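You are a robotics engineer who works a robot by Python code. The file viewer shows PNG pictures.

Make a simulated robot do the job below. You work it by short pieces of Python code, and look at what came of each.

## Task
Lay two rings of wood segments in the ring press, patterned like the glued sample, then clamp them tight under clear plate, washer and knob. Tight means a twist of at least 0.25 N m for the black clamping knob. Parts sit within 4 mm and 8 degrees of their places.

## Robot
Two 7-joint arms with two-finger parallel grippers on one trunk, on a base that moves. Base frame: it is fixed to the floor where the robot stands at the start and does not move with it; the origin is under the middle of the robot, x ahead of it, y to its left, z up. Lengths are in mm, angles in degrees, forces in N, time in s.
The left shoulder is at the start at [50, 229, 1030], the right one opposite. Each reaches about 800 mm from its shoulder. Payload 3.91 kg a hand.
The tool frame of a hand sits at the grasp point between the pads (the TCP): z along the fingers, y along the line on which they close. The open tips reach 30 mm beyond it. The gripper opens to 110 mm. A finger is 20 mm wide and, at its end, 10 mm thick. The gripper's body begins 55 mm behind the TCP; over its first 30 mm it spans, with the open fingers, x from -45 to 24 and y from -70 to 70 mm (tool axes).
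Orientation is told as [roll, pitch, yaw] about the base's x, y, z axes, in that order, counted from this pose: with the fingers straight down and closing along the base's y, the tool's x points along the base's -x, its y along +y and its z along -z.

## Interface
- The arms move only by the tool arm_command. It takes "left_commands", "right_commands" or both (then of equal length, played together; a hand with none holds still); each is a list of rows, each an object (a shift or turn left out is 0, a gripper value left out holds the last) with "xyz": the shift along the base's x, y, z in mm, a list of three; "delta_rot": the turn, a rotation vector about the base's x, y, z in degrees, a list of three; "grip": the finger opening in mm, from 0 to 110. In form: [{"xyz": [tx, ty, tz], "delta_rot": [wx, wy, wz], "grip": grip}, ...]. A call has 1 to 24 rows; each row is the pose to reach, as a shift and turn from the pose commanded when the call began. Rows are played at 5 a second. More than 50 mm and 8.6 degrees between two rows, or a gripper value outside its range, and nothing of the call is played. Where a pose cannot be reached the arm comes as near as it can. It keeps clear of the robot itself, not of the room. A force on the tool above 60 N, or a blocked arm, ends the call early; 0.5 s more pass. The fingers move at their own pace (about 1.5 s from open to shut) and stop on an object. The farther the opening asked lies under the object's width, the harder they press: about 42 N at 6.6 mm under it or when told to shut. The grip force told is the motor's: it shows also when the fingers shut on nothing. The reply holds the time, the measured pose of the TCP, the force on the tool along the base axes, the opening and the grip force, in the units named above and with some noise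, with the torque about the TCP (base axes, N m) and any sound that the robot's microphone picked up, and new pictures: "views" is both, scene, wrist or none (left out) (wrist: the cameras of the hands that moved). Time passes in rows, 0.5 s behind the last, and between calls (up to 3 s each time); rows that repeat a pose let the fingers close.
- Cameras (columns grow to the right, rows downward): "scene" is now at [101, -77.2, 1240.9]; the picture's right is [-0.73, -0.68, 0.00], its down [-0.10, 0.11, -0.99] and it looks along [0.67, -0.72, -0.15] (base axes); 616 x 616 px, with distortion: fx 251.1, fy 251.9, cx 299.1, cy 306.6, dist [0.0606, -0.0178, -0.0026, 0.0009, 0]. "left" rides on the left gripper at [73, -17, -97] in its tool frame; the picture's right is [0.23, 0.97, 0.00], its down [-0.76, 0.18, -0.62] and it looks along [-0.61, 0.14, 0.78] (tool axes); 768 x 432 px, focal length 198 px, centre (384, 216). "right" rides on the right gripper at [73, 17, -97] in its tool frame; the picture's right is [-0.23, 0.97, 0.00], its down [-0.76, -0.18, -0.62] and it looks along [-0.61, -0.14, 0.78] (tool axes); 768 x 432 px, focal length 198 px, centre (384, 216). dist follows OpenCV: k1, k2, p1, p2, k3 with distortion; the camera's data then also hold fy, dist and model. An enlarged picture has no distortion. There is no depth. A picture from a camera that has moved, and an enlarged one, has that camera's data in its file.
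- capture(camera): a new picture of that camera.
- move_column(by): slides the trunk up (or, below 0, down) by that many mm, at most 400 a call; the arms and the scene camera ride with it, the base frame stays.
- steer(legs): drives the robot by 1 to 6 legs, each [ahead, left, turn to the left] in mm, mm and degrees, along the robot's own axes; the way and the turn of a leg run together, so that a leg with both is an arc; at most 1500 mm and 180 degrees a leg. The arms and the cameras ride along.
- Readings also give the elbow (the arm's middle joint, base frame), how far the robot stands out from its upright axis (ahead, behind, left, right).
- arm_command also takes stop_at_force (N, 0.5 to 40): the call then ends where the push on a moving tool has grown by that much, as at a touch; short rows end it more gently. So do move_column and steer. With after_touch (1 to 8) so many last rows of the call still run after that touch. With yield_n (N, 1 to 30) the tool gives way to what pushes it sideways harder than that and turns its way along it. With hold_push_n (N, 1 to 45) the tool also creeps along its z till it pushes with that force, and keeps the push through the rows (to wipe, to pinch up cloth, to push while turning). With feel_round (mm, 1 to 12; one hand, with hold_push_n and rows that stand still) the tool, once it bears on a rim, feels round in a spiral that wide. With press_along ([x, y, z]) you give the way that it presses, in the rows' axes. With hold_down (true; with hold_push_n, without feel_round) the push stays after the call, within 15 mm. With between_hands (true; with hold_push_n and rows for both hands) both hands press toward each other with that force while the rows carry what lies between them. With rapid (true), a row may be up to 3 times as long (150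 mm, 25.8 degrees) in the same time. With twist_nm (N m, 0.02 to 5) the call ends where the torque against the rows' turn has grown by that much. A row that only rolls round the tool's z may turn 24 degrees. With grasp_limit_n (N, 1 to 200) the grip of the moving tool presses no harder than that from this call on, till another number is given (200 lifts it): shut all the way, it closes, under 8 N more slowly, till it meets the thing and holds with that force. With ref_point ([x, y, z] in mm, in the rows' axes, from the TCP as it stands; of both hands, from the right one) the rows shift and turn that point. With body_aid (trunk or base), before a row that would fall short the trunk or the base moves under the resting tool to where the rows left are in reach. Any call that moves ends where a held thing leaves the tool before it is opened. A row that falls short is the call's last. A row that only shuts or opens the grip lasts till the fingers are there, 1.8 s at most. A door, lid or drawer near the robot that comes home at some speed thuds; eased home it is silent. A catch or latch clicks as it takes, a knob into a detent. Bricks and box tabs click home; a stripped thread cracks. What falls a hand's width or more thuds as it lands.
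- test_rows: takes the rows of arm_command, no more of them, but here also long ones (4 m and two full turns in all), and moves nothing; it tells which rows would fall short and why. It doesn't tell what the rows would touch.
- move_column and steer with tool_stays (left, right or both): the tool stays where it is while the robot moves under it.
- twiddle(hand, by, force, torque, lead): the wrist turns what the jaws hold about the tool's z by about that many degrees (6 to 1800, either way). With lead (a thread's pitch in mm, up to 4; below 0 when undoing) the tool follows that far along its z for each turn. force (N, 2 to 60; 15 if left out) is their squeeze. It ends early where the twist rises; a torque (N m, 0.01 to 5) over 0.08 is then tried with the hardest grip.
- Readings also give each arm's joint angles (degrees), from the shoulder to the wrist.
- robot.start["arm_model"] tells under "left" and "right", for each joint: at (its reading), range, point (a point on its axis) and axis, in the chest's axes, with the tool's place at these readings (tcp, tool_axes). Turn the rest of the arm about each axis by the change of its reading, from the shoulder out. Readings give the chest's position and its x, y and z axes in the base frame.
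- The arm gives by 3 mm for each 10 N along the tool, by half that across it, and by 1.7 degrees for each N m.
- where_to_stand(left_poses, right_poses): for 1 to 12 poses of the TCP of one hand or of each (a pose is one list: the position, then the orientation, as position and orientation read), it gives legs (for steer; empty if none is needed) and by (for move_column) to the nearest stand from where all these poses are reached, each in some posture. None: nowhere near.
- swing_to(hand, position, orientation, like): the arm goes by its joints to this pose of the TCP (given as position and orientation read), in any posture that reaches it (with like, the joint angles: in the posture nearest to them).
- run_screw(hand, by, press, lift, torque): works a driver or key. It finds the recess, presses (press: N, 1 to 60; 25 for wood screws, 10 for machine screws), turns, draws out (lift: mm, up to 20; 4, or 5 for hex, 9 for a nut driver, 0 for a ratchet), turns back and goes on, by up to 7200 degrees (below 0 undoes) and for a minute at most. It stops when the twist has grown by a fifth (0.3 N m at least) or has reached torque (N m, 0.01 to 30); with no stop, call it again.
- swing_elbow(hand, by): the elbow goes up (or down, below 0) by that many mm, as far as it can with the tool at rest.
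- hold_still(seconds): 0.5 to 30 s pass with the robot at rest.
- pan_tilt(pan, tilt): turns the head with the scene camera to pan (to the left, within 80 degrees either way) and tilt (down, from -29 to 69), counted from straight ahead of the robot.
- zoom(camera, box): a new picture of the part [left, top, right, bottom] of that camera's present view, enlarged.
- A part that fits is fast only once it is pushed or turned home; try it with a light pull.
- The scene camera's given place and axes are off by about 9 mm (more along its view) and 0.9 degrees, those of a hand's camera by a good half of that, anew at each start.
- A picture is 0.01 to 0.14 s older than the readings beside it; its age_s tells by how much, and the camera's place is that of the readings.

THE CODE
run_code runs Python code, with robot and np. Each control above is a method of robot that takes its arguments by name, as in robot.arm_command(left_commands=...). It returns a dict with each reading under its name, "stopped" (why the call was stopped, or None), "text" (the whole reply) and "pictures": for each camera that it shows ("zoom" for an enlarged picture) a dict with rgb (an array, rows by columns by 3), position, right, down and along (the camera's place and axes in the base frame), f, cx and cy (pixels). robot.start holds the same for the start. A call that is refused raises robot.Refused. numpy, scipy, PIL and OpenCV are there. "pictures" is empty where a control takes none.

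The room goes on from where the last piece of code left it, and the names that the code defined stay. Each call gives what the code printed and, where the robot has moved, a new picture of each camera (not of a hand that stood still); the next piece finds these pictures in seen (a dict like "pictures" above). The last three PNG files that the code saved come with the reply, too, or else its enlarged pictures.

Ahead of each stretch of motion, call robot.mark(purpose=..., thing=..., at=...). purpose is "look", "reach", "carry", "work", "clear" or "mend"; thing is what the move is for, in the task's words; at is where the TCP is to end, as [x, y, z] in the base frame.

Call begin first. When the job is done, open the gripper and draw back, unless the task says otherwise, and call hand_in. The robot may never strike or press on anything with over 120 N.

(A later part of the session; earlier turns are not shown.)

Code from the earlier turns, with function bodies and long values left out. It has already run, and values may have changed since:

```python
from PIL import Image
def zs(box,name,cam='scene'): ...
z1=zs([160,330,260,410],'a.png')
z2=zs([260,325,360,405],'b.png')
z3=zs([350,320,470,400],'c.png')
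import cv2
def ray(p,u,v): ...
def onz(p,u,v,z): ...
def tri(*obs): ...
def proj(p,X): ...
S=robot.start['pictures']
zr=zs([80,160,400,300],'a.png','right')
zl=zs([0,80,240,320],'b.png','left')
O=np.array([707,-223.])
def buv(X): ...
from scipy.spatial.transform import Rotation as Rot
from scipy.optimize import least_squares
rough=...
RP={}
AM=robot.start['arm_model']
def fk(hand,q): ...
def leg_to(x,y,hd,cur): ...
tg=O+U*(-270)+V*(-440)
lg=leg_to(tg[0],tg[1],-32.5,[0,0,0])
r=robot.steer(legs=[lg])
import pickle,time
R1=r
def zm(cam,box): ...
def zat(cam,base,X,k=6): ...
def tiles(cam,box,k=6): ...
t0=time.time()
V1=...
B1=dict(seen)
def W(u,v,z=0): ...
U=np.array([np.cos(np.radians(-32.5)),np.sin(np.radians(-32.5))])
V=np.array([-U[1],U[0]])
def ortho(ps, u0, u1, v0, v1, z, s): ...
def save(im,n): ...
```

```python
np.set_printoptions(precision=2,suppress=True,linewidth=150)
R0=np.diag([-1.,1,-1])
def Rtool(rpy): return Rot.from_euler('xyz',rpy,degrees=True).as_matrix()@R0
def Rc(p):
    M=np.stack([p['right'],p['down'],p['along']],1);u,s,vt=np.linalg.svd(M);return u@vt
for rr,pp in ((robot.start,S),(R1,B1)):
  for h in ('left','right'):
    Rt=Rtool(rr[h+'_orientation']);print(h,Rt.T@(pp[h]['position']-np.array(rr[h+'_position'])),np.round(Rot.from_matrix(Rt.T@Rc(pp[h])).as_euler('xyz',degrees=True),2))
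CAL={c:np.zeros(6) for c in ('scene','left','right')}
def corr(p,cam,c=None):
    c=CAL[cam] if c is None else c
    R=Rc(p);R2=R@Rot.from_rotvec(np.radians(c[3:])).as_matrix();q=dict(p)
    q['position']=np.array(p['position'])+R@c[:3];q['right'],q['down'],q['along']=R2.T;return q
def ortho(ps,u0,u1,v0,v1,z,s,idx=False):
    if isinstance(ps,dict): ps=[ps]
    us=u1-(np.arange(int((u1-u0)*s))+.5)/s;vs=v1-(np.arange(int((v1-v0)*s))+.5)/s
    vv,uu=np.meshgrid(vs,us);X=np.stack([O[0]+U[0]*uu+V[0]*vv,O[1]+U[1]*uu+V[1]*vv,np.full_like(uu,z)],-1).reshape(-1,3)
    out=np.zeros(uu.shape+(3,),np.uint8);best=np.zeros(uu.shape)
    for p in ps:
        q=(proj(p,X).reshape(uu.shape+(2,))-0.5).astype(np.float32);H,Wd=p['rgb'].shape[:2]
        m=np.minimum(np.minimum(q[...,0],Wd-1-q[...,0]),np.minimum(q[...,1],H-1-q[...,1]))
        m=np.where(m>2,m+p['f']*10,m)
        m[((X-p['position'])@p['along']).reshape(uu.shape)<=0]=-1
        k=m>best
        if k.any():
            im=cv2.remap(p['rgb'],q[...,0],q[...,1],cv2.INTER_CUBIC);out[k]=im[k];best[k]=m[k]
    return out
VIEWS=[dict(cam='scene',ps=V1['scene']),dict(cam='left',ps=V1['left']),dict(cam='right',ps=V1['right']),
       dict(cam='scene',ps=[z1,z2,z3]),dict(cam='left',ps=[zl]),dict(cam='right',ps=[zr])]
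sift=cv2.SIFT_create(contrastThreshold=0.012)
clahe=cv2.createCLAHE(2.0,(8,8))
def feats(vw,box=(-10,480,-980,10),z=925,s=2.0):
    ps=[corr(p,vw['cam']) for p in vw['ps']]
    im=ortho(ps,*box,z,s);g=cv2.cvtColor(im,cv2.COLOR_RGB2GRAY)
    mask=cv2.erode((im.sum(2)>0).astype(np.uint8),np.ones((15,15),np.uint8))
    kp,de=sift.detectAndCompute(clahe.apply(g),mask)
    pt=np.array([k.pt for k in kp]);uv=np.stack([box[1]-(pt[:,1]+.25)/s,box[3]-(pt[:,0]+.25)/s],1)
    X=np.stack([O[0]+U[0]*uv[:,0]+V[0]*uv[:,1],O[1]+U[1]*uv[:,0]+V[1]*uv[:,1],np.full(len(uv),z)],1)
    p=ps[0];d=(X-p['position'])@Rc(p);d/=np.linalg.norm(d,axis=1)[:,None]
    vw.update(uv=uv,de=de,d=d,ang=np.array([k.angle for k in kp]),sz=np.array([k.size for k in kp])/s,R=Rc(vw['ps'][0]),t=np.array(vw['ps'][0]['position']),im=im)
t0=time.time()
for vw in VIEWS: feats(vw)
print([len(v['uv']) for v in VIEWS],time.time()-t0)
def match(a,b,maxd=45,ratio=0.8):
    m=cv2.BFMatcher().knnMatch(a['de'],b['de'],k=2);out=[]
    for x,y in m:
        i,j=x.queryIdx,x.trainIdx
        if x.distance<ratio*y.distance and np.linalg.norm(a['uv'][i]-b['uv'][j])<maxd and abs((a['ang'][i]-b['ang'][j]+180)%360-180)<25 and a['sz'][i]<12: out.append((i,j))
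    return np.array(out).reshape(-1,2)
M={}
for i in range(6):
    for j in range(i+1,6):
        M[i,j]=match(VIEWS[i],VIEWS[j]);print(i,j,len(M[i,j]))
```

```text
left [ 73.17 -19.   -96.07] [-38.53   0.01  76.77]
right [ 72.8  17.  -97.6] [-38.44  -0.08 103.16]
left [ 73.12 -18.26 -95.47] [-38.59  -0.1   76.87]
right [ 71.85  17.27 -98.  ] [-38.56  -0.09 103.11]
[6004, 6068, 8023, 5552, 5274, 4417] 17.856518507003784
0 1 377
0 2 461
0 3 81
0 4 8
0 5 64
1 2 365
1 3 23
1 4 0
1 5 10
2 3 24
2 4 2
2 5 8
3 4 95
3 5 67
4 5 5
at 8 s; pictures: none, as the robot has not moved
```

```python
def tracks(M):
    par={}
    def f(x):
        while par.setdefault(x,x)!=x: x=par[x]
        return x
    for (i,j),m in M.items():
        for a,b in m: par[f((i,a))]=f((j,b))
    G={}
    for x in list(par): G.setdefault(f(x),[]).append(x)
    return [g for g in G.values() if len(set(v for v,_ in g))==len(g)]
CAMS=['scene','left','right']
def ba(VIEWS,T,x0=None,sig=0.0008,vs=(0.4,0.04),extra=None,iters=2,verbose=True):
    nv=len(VIEWS)
    def build(T):
        vi=np.array([v for g in T for v,_ in g]);ti=np.array([k for k,g in enumerate(T) for _ in g]);d=np.array([VIEWS[v]['d'][a] for g in T for v,a in g]);return vi,ti,d
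    def poses(x):
        Rs=[];ts=[]
        for k,vw in enumerate(VIEWS):
            c=x[6*CAMS.index(vw['cam']):][:6]+x[18+6*k:][:6]
            Rs.append(vw['R']@Rot.from_rotvec(np.radians(c[3:])).as_matrix());ts.append(vw['t']+vw['R']@c[:3])
        return np.array(Rs),np.array(ts)
    def core(x,vi,ti,d,n):
        Rs,ts=poses(x);dw=np.einsum('nij,nj->ni',Rs[vi],d);o=ts[vi]
        Mx=np.eye(3)-dw[:,:,None]*dw[:,None,:];w=np.ones(len(vi))
        for it in range(2):
            A=np.zeros((n,3,3));b=np.zeros((n,3));np.add.at(A,ti,Mx*w[:,None,None]);np.add.at(b,ti,np.einsum('nij,nj->ni',Mx,o)*w[:,None])
            X=np.linalg.solve(A+1e-12*np.eye(3),b[...,None])[...,0];rr=np.linalg.norm(X[ti]-o,axis=1);w=(300/rr)**2
        e=np.cross((X[ti]-o)/rr[:,None],dw);return e,X
    pri=np.concatenate([[6,6,8,.6,.6,.6],[3,3,4,.35,.35,.35]*2]+[[vs[0]]*3+[vs[1]]*3 if VIEWS[k]['cam']!='scene' else [1]*3+[.1]*3 for k in range(nv)])
    x=np.zeros(18+6*nv)
    if x0 is not None: x[:len(x0)]=x0
    for it in range(iters+1):
        vi,ti,d=build(T)
        s=sig*(3 if it==0 and x0 is None else 1)
        def res(x):
            e,X=core(x,vi,ti,d,len(T));e=e/s;n=np.linalg.norm(e,axis=1,keepdims=True)+1e-9
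            e=e*np.sqrt(np.log1p(n**2))/n
            return np.concatenate([e.ravel(),x/pri]+([extra(x)] if extra else []))
        so=least_squares(res,x,x_scale=pri,max_nfev=25);x=so.x
        e,X=core(x,vi,ti,d,len(T));en=np.linalg.norm(e,axis=1);mx=np.zeros(len(T));np.maximum.at(mx,ti,en)
        if verbose: print(len(T),'med mrad',np.median(en)*1e3)
        if it<iters: T=[g for g,m,XX in zip(T,mx,X) if m<4*s and 850<XX[2]<1150]
    cov=np.linalg.inv(so.jac.T@so.jac)
    if verbose:
        for k,c in enumerate(CAMS): print(c,x[6*k:6*k+6],'+-',np.sqrt(np.diag(cov))[6*k:6*k+6])
    return x,T,X
T=tracks({k:v for k,v in M.items() if len(v)>15})
xb,T,X=ba(VIEWS,T)
print(xb[18:].reshape(-1,6))
h,b=np.histogram(X[:,2],bins=np.arange(890,980,2));print([(int(a),int(c)) for a,c in zip(b,h) if c])
```

```text
993 med mrad 0.11860377870770272
974 med mrad 0.10333234915444066
938 med mrad 0.09682672100370202
scene [-2.48  4.51 -6.37 -0.23 -0.09  0.34] +- [1.79 1.75 1.48 0.13 0.11 0.1 ]
left [-0.94 -0.09 -2.16 -0.4   0.46 -0.13] +- [1.75 2.05 1.58 0.13 0.09 0.08]
right [-4.19  1.6  -7.93 -0.08 -0.05  0.25] +- [1.6  1.75 1.55 0.12 0.09 0.08]
[[-0.12 -0.34  0.52 -0.    0.05  0.05]
 [ 0.08 -0.03 -0.01  0.    0.01 -0.01]
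 [-0.03  0.   -0.08  0.01 -0.   -0.  ]
 [ 0.06  0.47 -0.61 -0.   -0.05 -0.04]
 [-0.1   0.03 -0.02 -0.01 -0.    0.01]
 [-0.05  0.03  0.   -0.01  0.    0.01]]
[(890, 16), (892, 13), (894, 13), (896, 45), (898, 58), (900, 13), (902, 16), (904, 15), (906, 5), (908, 3), (910, 46), (912, 14), (914, 6), (916, 31), (918, 62), (920, 7), (922, 3), (924, 1), (928, 1), (932, 3), (934, 1), (938, 4), (940, 9), (948, 2), (954, 3), (956, 5), (958, 1), (960, 2)]
at 8 s; pictures: none, as the robot has not moved
```

```python
for k,c in enumerate(CAMS): CAL[c]=xb[6*k:6*k+6].copy()
def vps(k): return [corr(p,VIEWS[k]['cam'],CAL[VIEWS[k]['cam']]+xb[18+6*k:][:6]) for p in VIEWS[k]['ps']]
im=ortho(vps(1),-20,520,-980,20,898,1.5)
Xb=np.array([buv(x) for x in X])
for u,v,z in Xb:
    if z<960: cv2.putText(im,'%d'%round(z-900),(int((20-v)*1.5),int((520-u)*1.5)),0,0.33,(255,255,255),1)
save(im,'a.png')
save(ortho(vps(0),-20,520,-980,20,898,1.5),'b.png')
save(ortho(vps(2),-20,520,-980,20,898,1.5),'c.png')
```

```text
at 8 s; pictures: a.png, b.png, c.png
```

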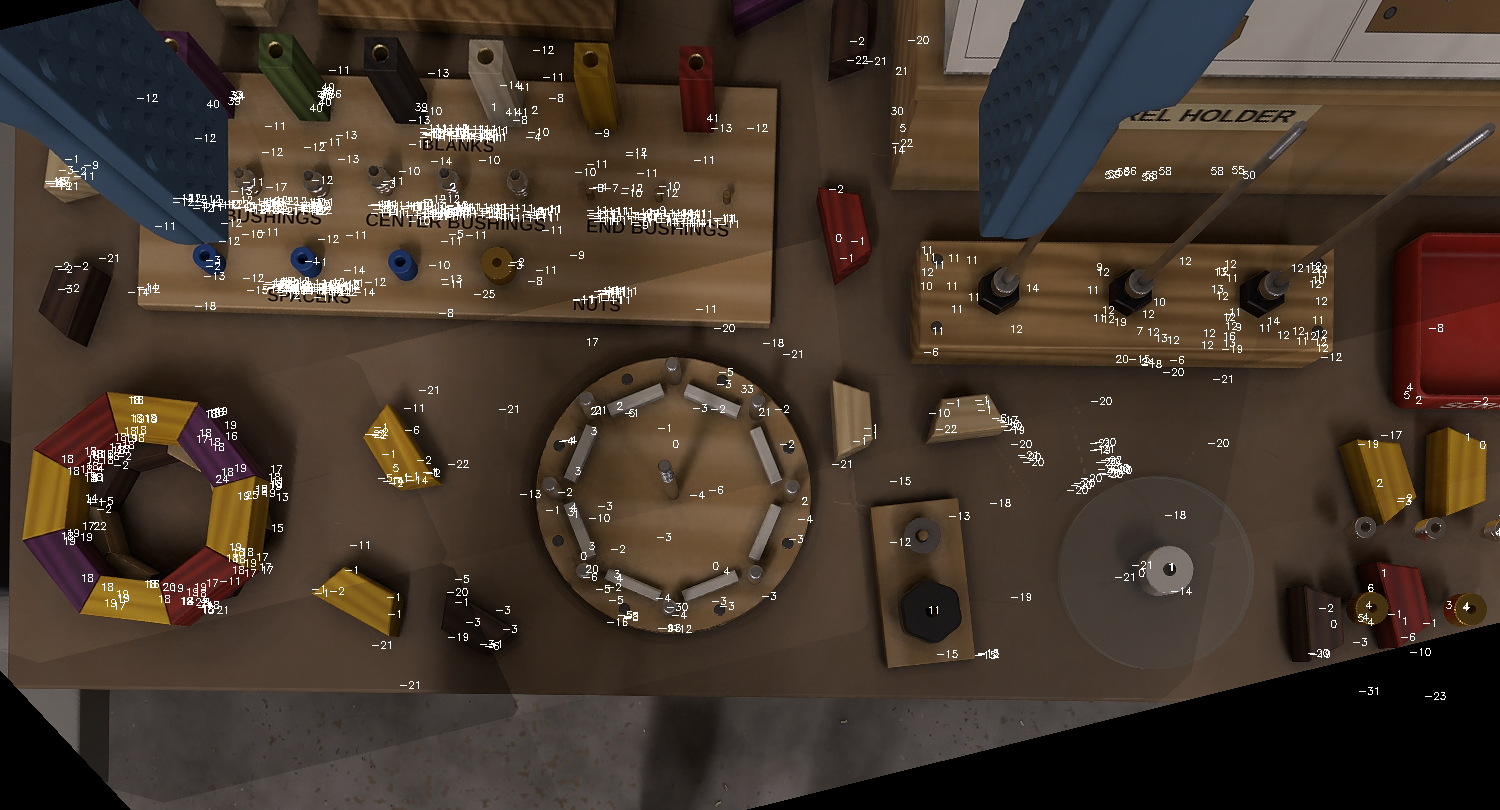

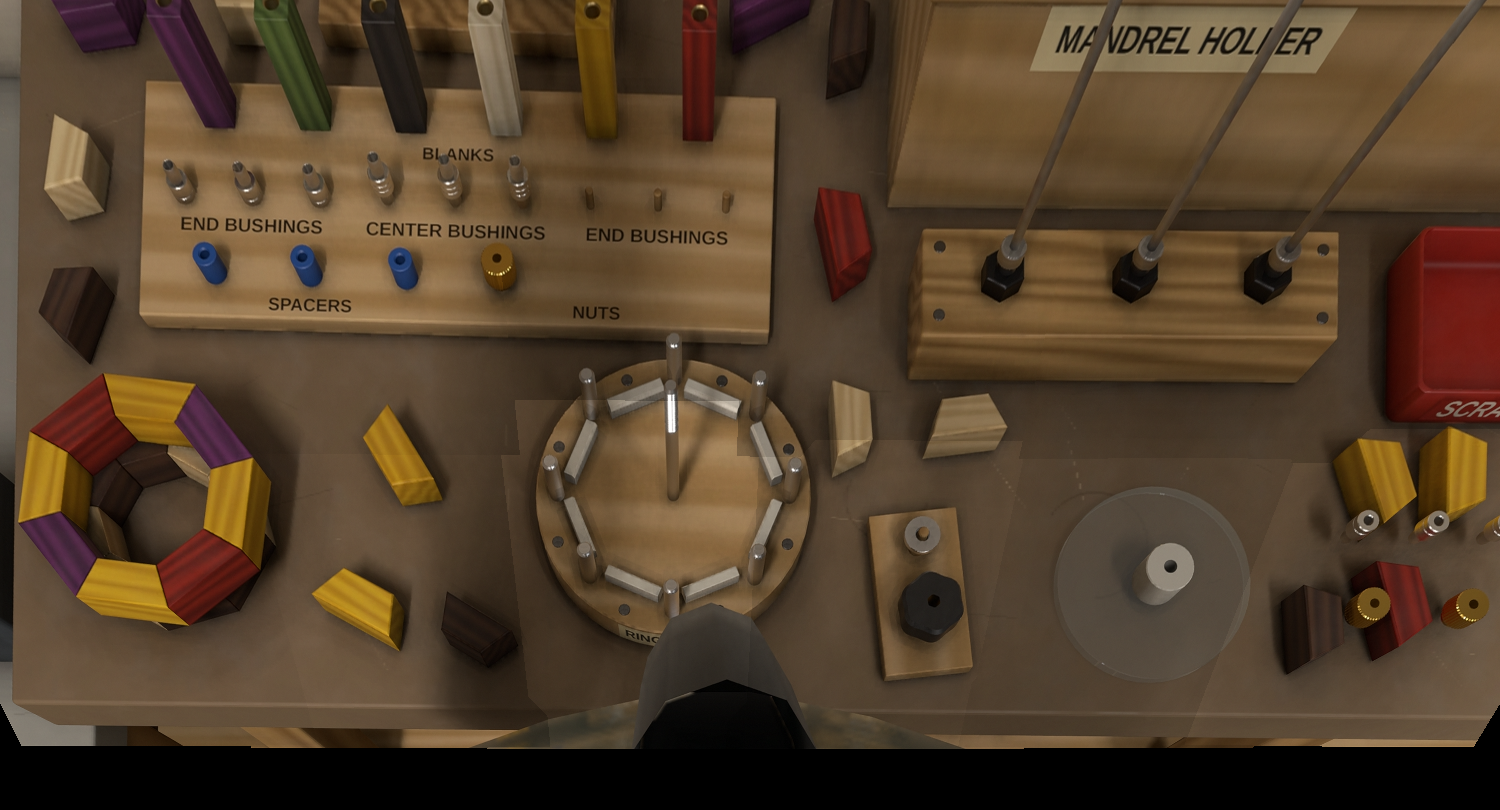

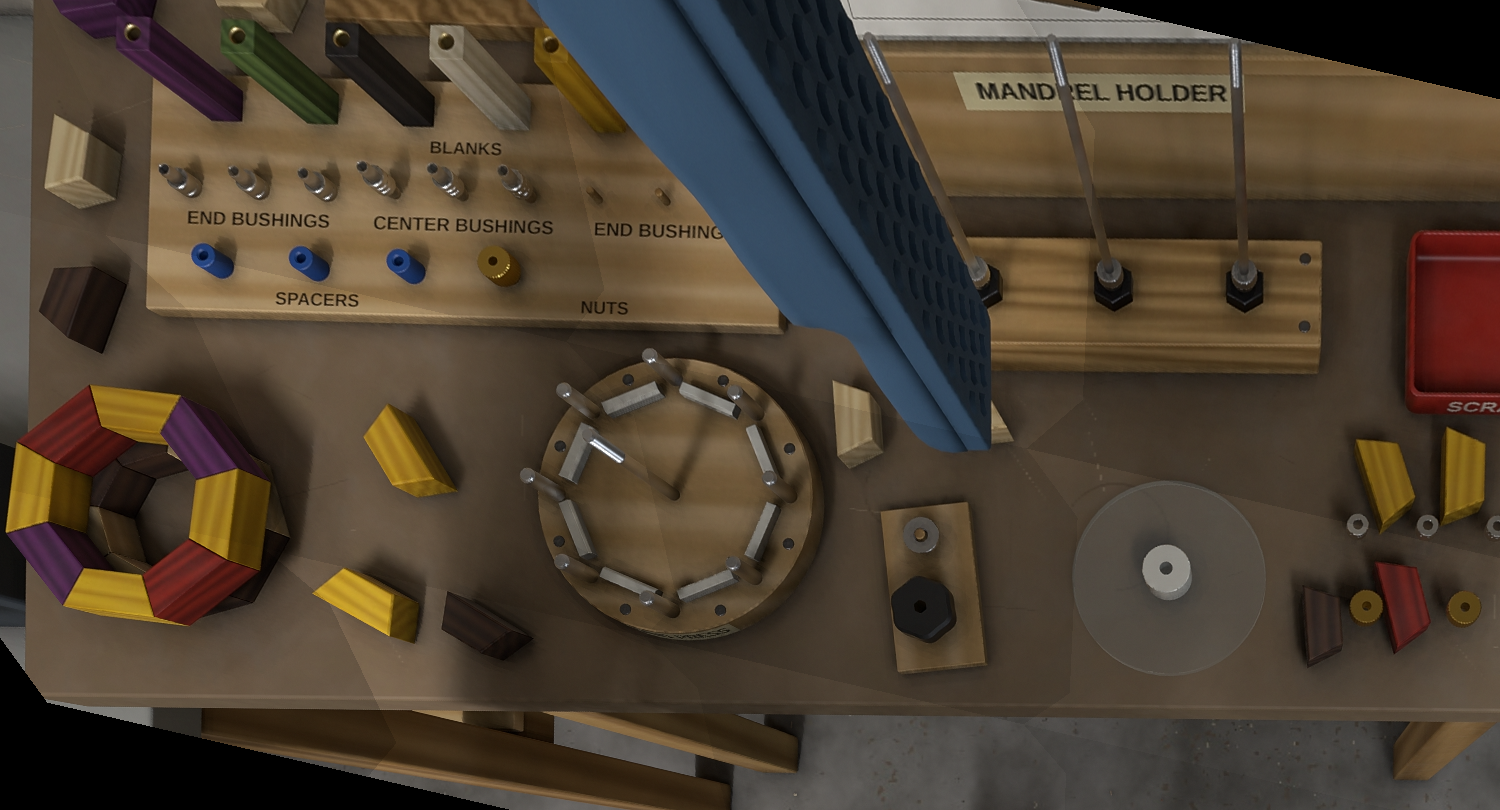

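```python
def draw(p,lines,col=(0,255,0),im=None):
    im=p['rgb'].copy() if im is None else im
    for L in lines:
        q=proj(p,np.array(L))-0.5
        if np.abs(q).max()<1e5: cv2.polylines(im,[np.round(q*16).astype(np.int32)],False,col,1,cv2.LINE_AA,4)
    return im
def box3(x0,x1,y0,y1,z0,z1):
    L=[]
    for z in (z0,z1): L.append([(x0,y0,z),(x1,y0,z),(x1,y1,z),(x0,y1,z),(x0,y0,z)])
    for x in (x0,x1):
        for y in (y0,y1): L.append([(x,y,z0),(x,y,z1)])
    return [np.array(l,float) for l in L]
MOUNT={}
for h,sg in (('left',-1),('right',1)):
    Rm=Rot.from_euler('xyz',[-38.53,0,90+sg*13.15],degrees=True).as_matrix()
    MOUNT[h]=(Rm,np.array([73,17*sg,-97.]))
def toolpose(p,h):
    Rm,tm=MOUNT[h];Rt=Rc(p)@Rm.T;return np.array(p['position'])-Rt@tm,Rt
FZ={};ims=[]
for h in ('left','right'):
    P,Rt=toolpose(B1[h],h);print(P,R1[h+'_position']);row=[]
    for sg in (-1,1):
        p=zat(h,B1[h],P+Rt@np.array([0,sg*57,18]),5);FZ[h,sg]=p
        L=[P+l@Rt.T for l in box3(-10,10,sg*55,sg*65,0,30)]
        row.append(draw(corr(p,h),L,im=draw(p,L,(255,0,0))))
    ims.append(np.hstack(row))
save(np.vstack(ims),'a.png')
```

```text
[ 585.36 -676.42 1376.05] [586.1, -675.2, 1377.5]
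[ 248.18 -925.69 1403.54] [247.1, -925.2, 1402.5]
at 8 s; pictures: a.png
```

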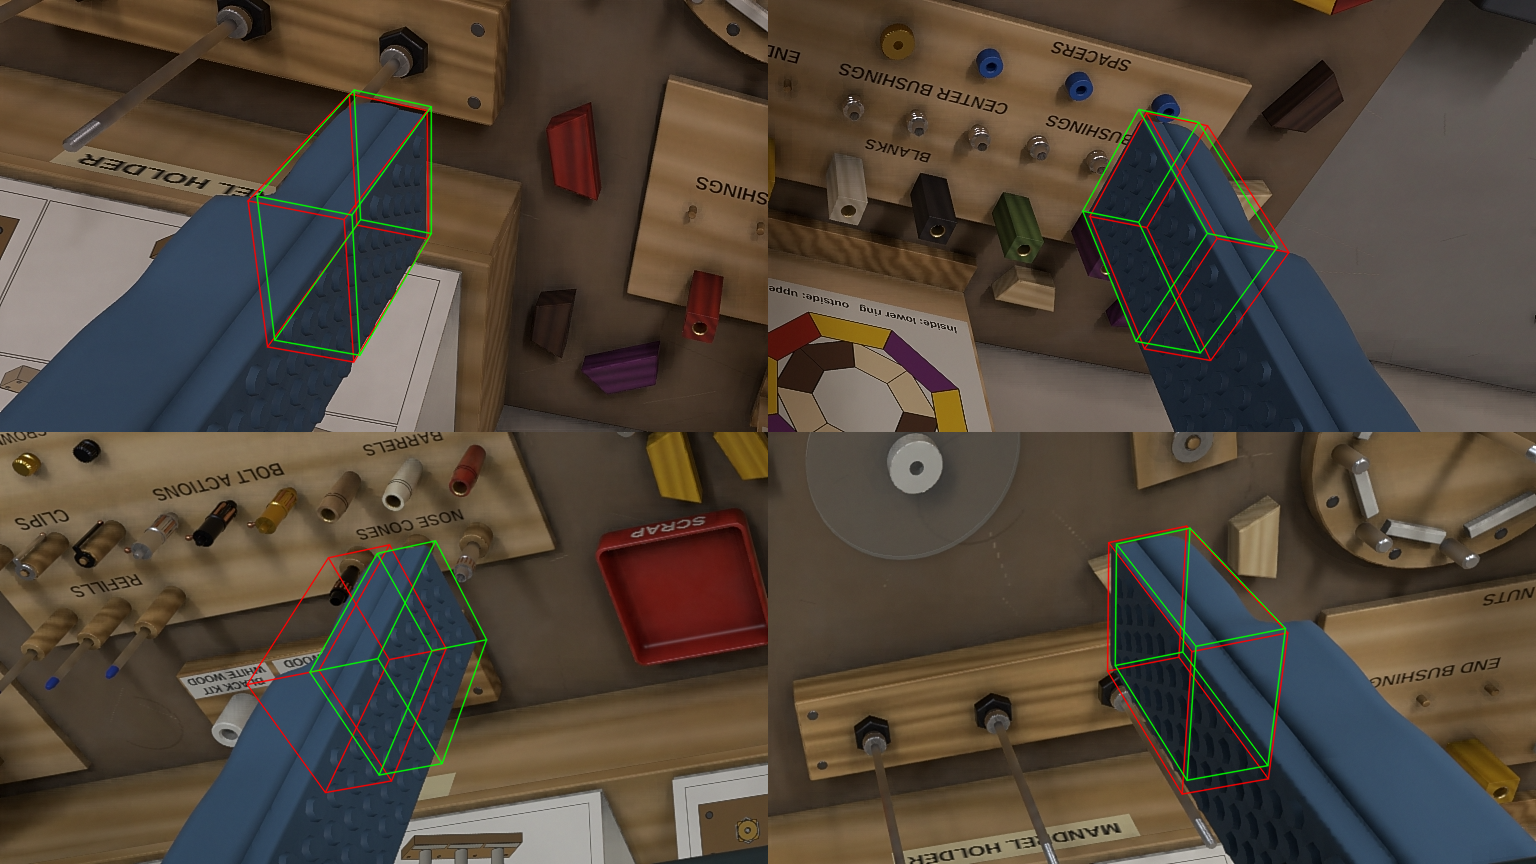

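```python
def grid(im,u0,u1,v0,v1,s,step=10,lab=20):
    im=im.copy()
    for u in np.arange(np.ceil(u0/step)*step,u1,step):
        y=int(round((u1-u)*s-.5));cv2.line(im,(0,y),(6,y),(255,255,255),1)
        if u%lab==0: cv2.putText(im,'%d'%u,(8,y+4),0,0.36,(255,255,255),1)
        for v in np.arange(np.ceil(v0/step)*step,v1,step):
            x=int(round((v1-v)*s-.5))
            if 0<=x<im.shape[1] and 0<=y<im.shape[0]: im[y,max(x-1,0):x+2]=(0,255,255);im[max(y-1,0):y+2,x]=(0,255,255)
    for v in np.arange(np.ceil(v0/lab)*lab,v1,lab):
        x=int(round((v1-v)*s-.5));cv2.putText(im,'%d'%v,(x-16,12),0,0.36,(255,255,255),1)
    return im
def og(ps,u0,u1,v0,v1,z,s,g=1.0,**k):
    im=ortho(ps,u0,u1,v0,v1,z,s)
    if g!=1: im=(255*(im/255.)**g).astype(np.uint8)
    return grid(im,u0,u1,v0,v1,s,**k)
save(np.hstack([og(vps(1),90,290,-530,-330,897,4,.8),og(vps(0),90,290,-530,-330,897,4,.8)]),'a.png')
save(np.hstack([og(vps(1),90,290,-190,10,919,4,.8),og(vps(0),90,290,-190,10,919,4,.8)]),'b.png')
save(np.hstack([og(vps(1),60,260,-850,-550,899,2.6,.8),og(vps(0),60,260,-850,-550,899,2.6,.8)]),'c.png')
```

```text
at 8 s; pictures: a.png, b.png, c.png
```

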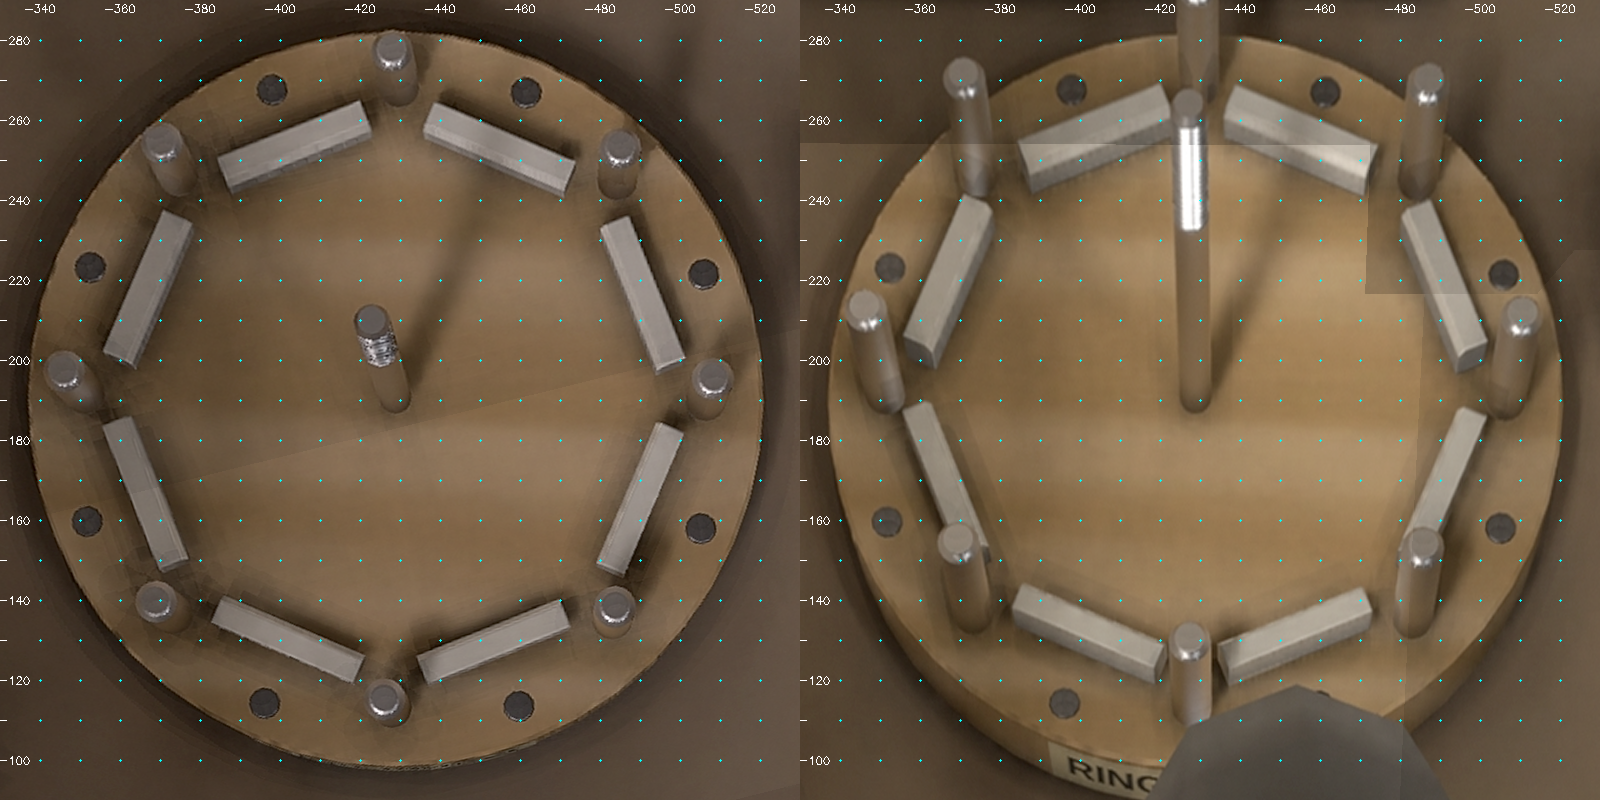

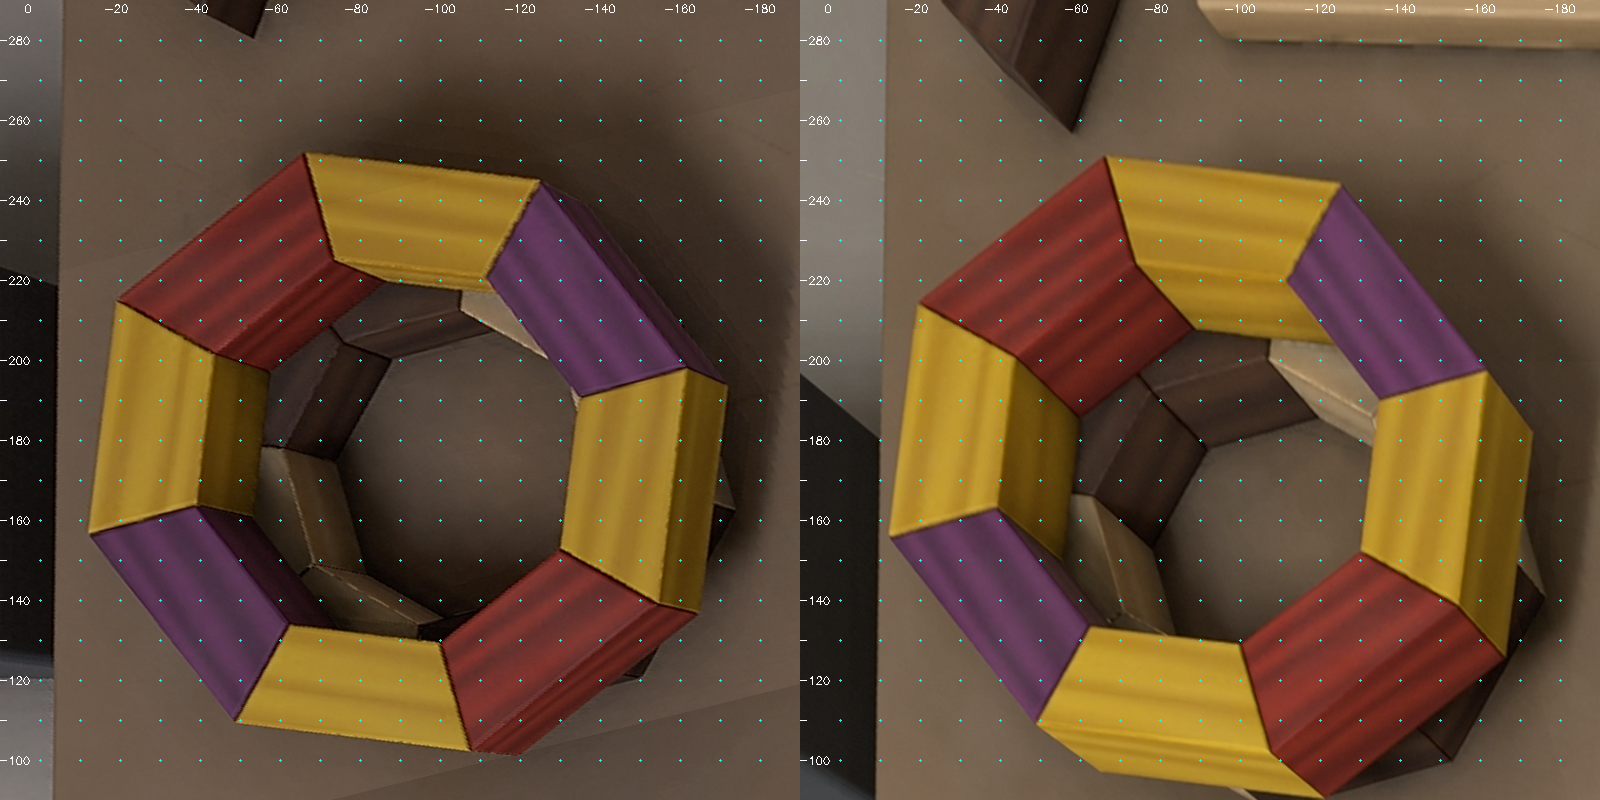

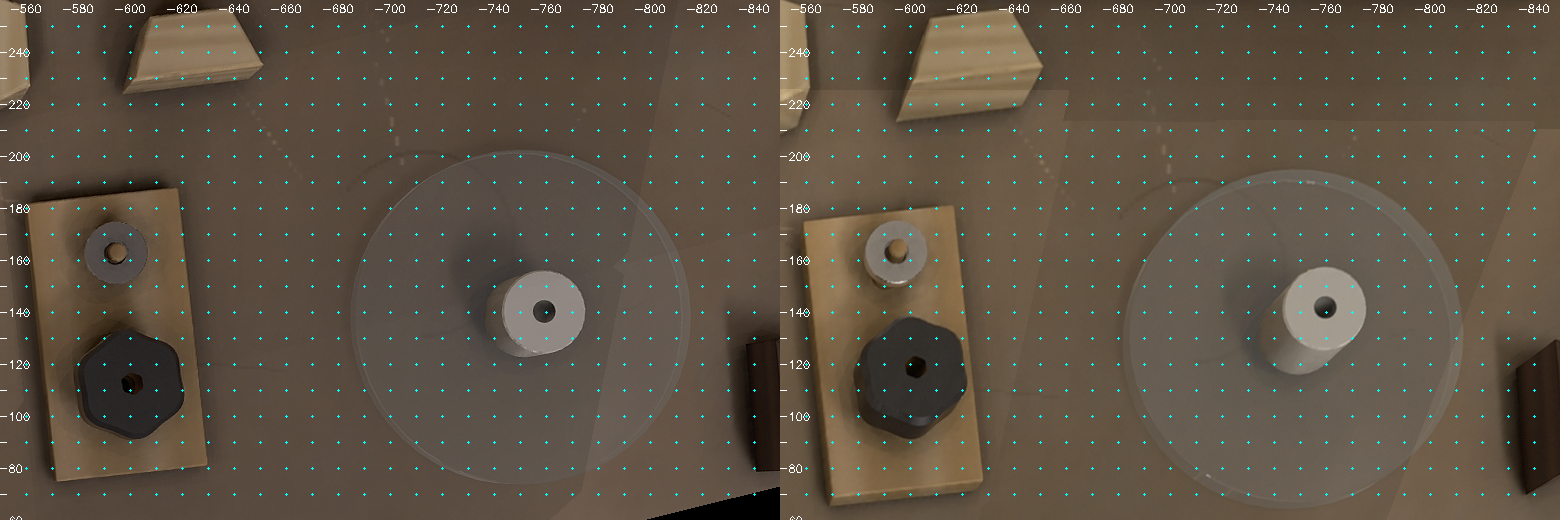

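```python
save(np.hstack([og(vps(2),60,280,-1020,-820,899.5,4,.8),og(vps(0),60,280,-1020,-820,899.5,4,.8)]),'a.png')
def cp(p,cam): return corr(p,cam)
pl=[zat('left',B1['left'],W(500,v,890)) for v in (-40,-150,-480)]
VIEWS[1]['ps']=VIEWS[1]['ps']+pl
save(np.vstack([og(vps(1),400,600,-620,20,899.5,2.4,.8),og(vps(0),400,600,-620,20,899.5,2.4,.8)]),'b.png')
save(np.vstack([og(vps(2),400,600,-620,20,899.5,2.4,.8),og(vps(3),400,600,-620,20,899.5,2.4,.8)]),'c.png')
```

```text
at 8 s; pictures: a.png, b.png, c.png
```

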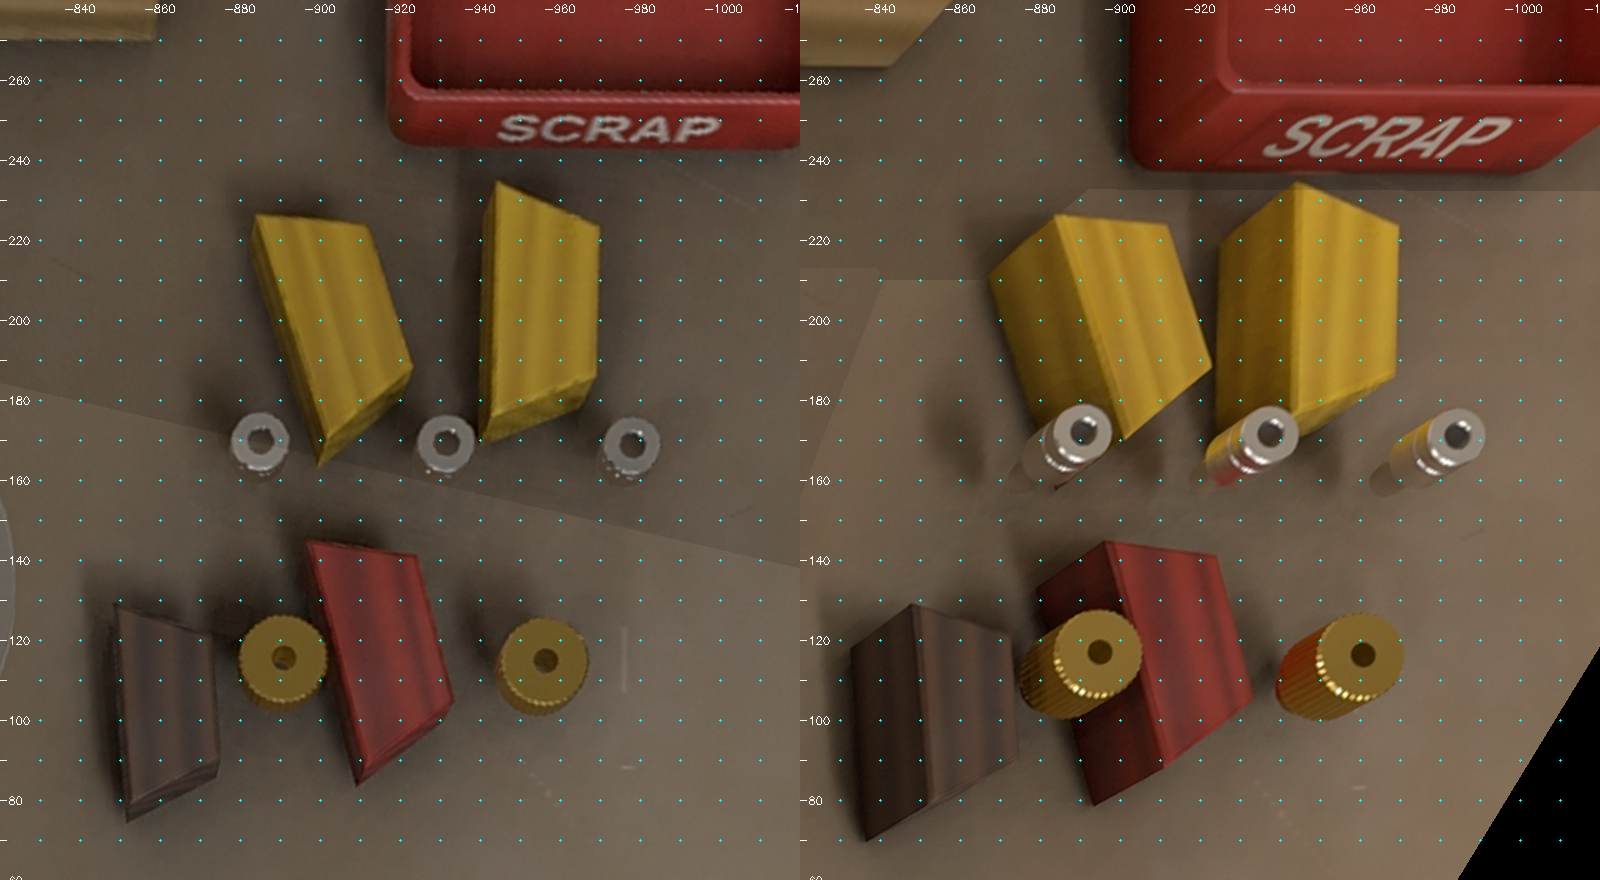

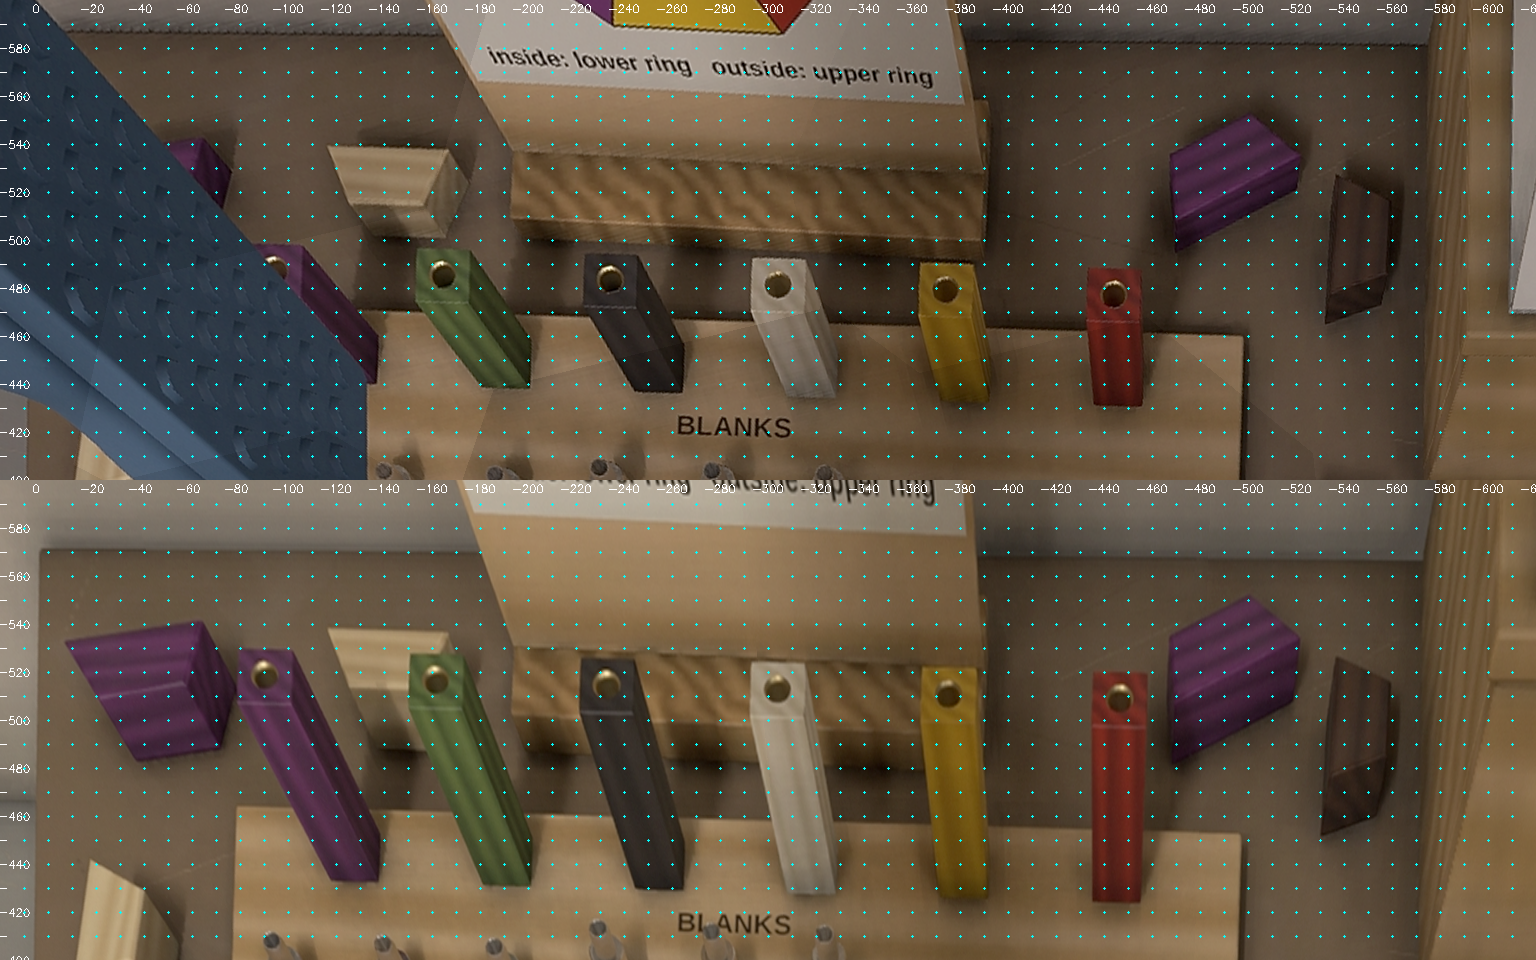

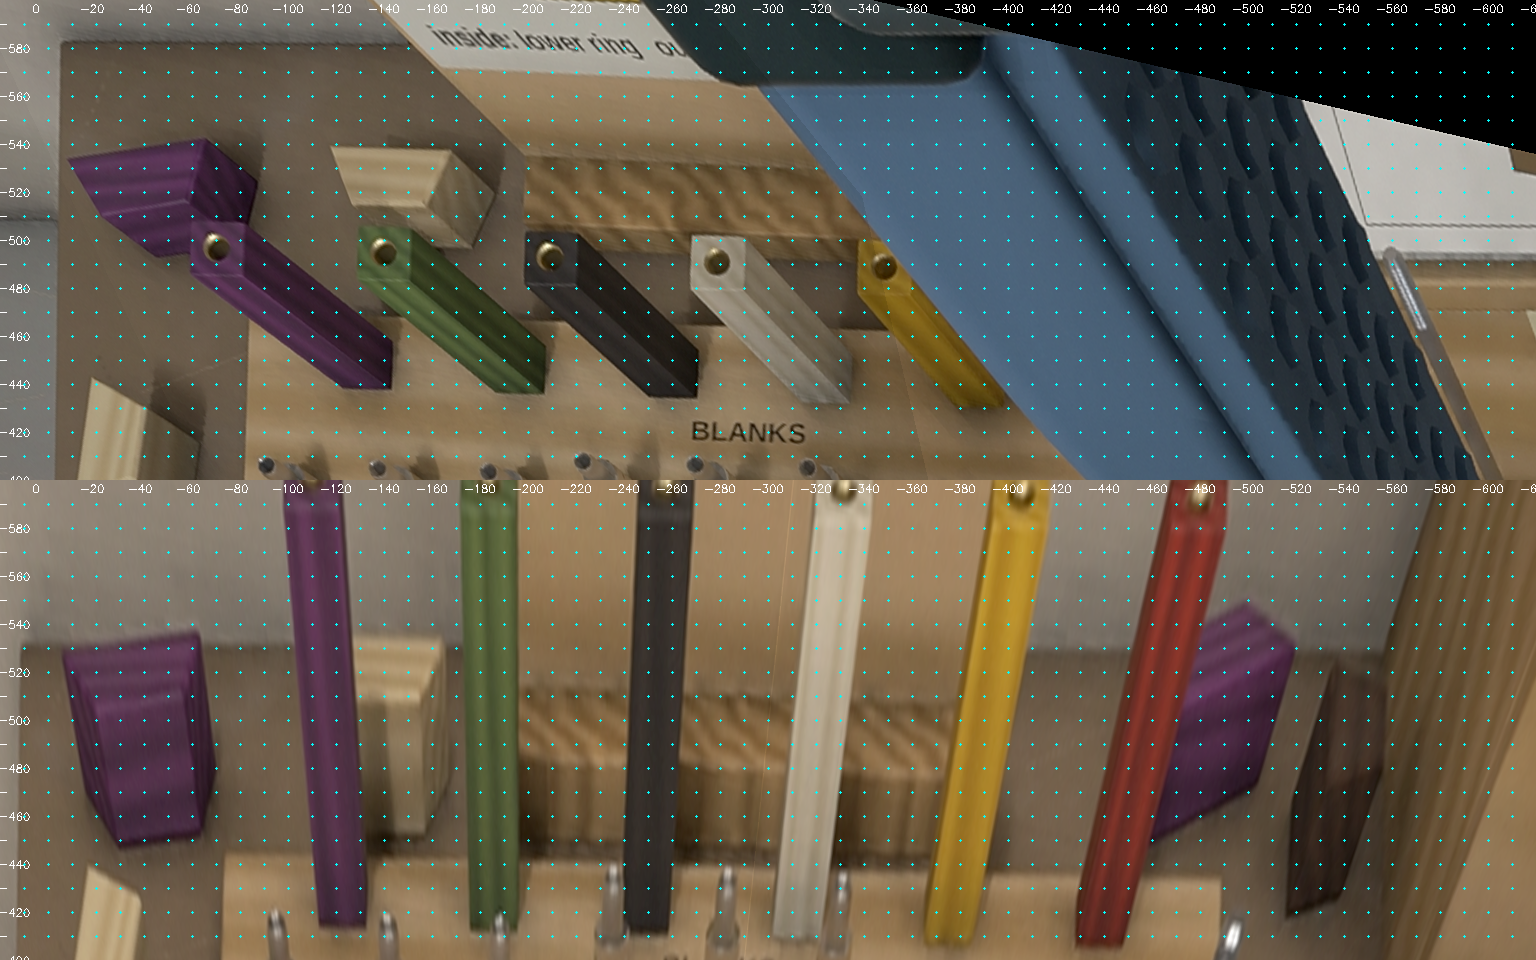

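```python
def side(ps,Xc,w,k=900):
    # enlarged view about a point
    best=None
    for p in ps:
        q=proj(p,Xc)[0];H,Wd=p['rgb'].shape[:2];m=min(q[0],Wd-q[0],q[1],H-q[1])
        if best is None or m>best[0]: best=(m,p,q)
    _,p,q=best;z=(Xc-p['position'])@p['along'];s=k/(w*p['f']/z)
    A=np.array([[s,0,k/2-.5-s*(q[0]-.5)],[0,s,k*0.35-.5-s*(q[1]-.5)]])
    o=dict(p);o['rgb']=cv2.warpAffine(p['rgb'],A,(k,int(k*.7)),flags=cv2.INTER_CUBIC);o['f']=p['f']*s;o['cx']=k/2+s*(p['cx']-q[0]);o['cy']=k*.35+s*(p['cy']-q[1]);return o
def o2w(px,py,u1,v1,s,z): return W(u1-py/s,v1-px/s,z)
def tri2(*obs):
    A=np.zeros((3,3));b=np.zeros(3);rs=[]
    for p,X in obs:
        o=p['position'];d=X-o;d/=np.linalg.norm(d);Mx=np.eye(3)-np.outer(d,d);A+=Mx;b+=Mx@o;rs.append((o,d))
    X=np.linalg.solve(A,b);return buv(X),[round(float(np.linalg.norm(np.cross(X-o,d))),1) for o,d in rs]
for a,b in [((284,657),(1099,652)),((546,660),(1363,654)),((260,440),(1083,431)),((446,442),(1270,432)),((632,443),(1457,435)),((256,214),(1056,214))]:
    print(tri2((vps(2)[0],o2w(*a,280,-820,4,899.5)),(vps(0)[0],o2w(b[0]-800,b[1],280,-820,4,899.5))))
p=side(vps(3),W(140,-920,895),220,1100);save(p['rgb'],'a.png')
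p=side(vps(5),W(140,-920,895),220,1100);save(p['rgb'],'b.png')
p=side(vps(1),W(140,-920,895),220,1100);save(p['rgb'],'c.png')
```

```text
(array([ 114.34, -890.55,  903.73]), [0.0, 0.0])
(array([ 113.52, -955.49,  904.13]), [0.1, 0.1])
(array([ 167.31, -884.35,  906.  ]), [0.1, 0.1])
(array([ 166.87, -930.31,  906.12]), [0.2, 0.2])
(array([ 166.37, -976.35,  906.16]), [0.1, 0.1])
(array([ 226.5, -884. ,  899.5]), [0.0, 0.0])
at 8 s; pictures: a.png, b.png, c.png
```

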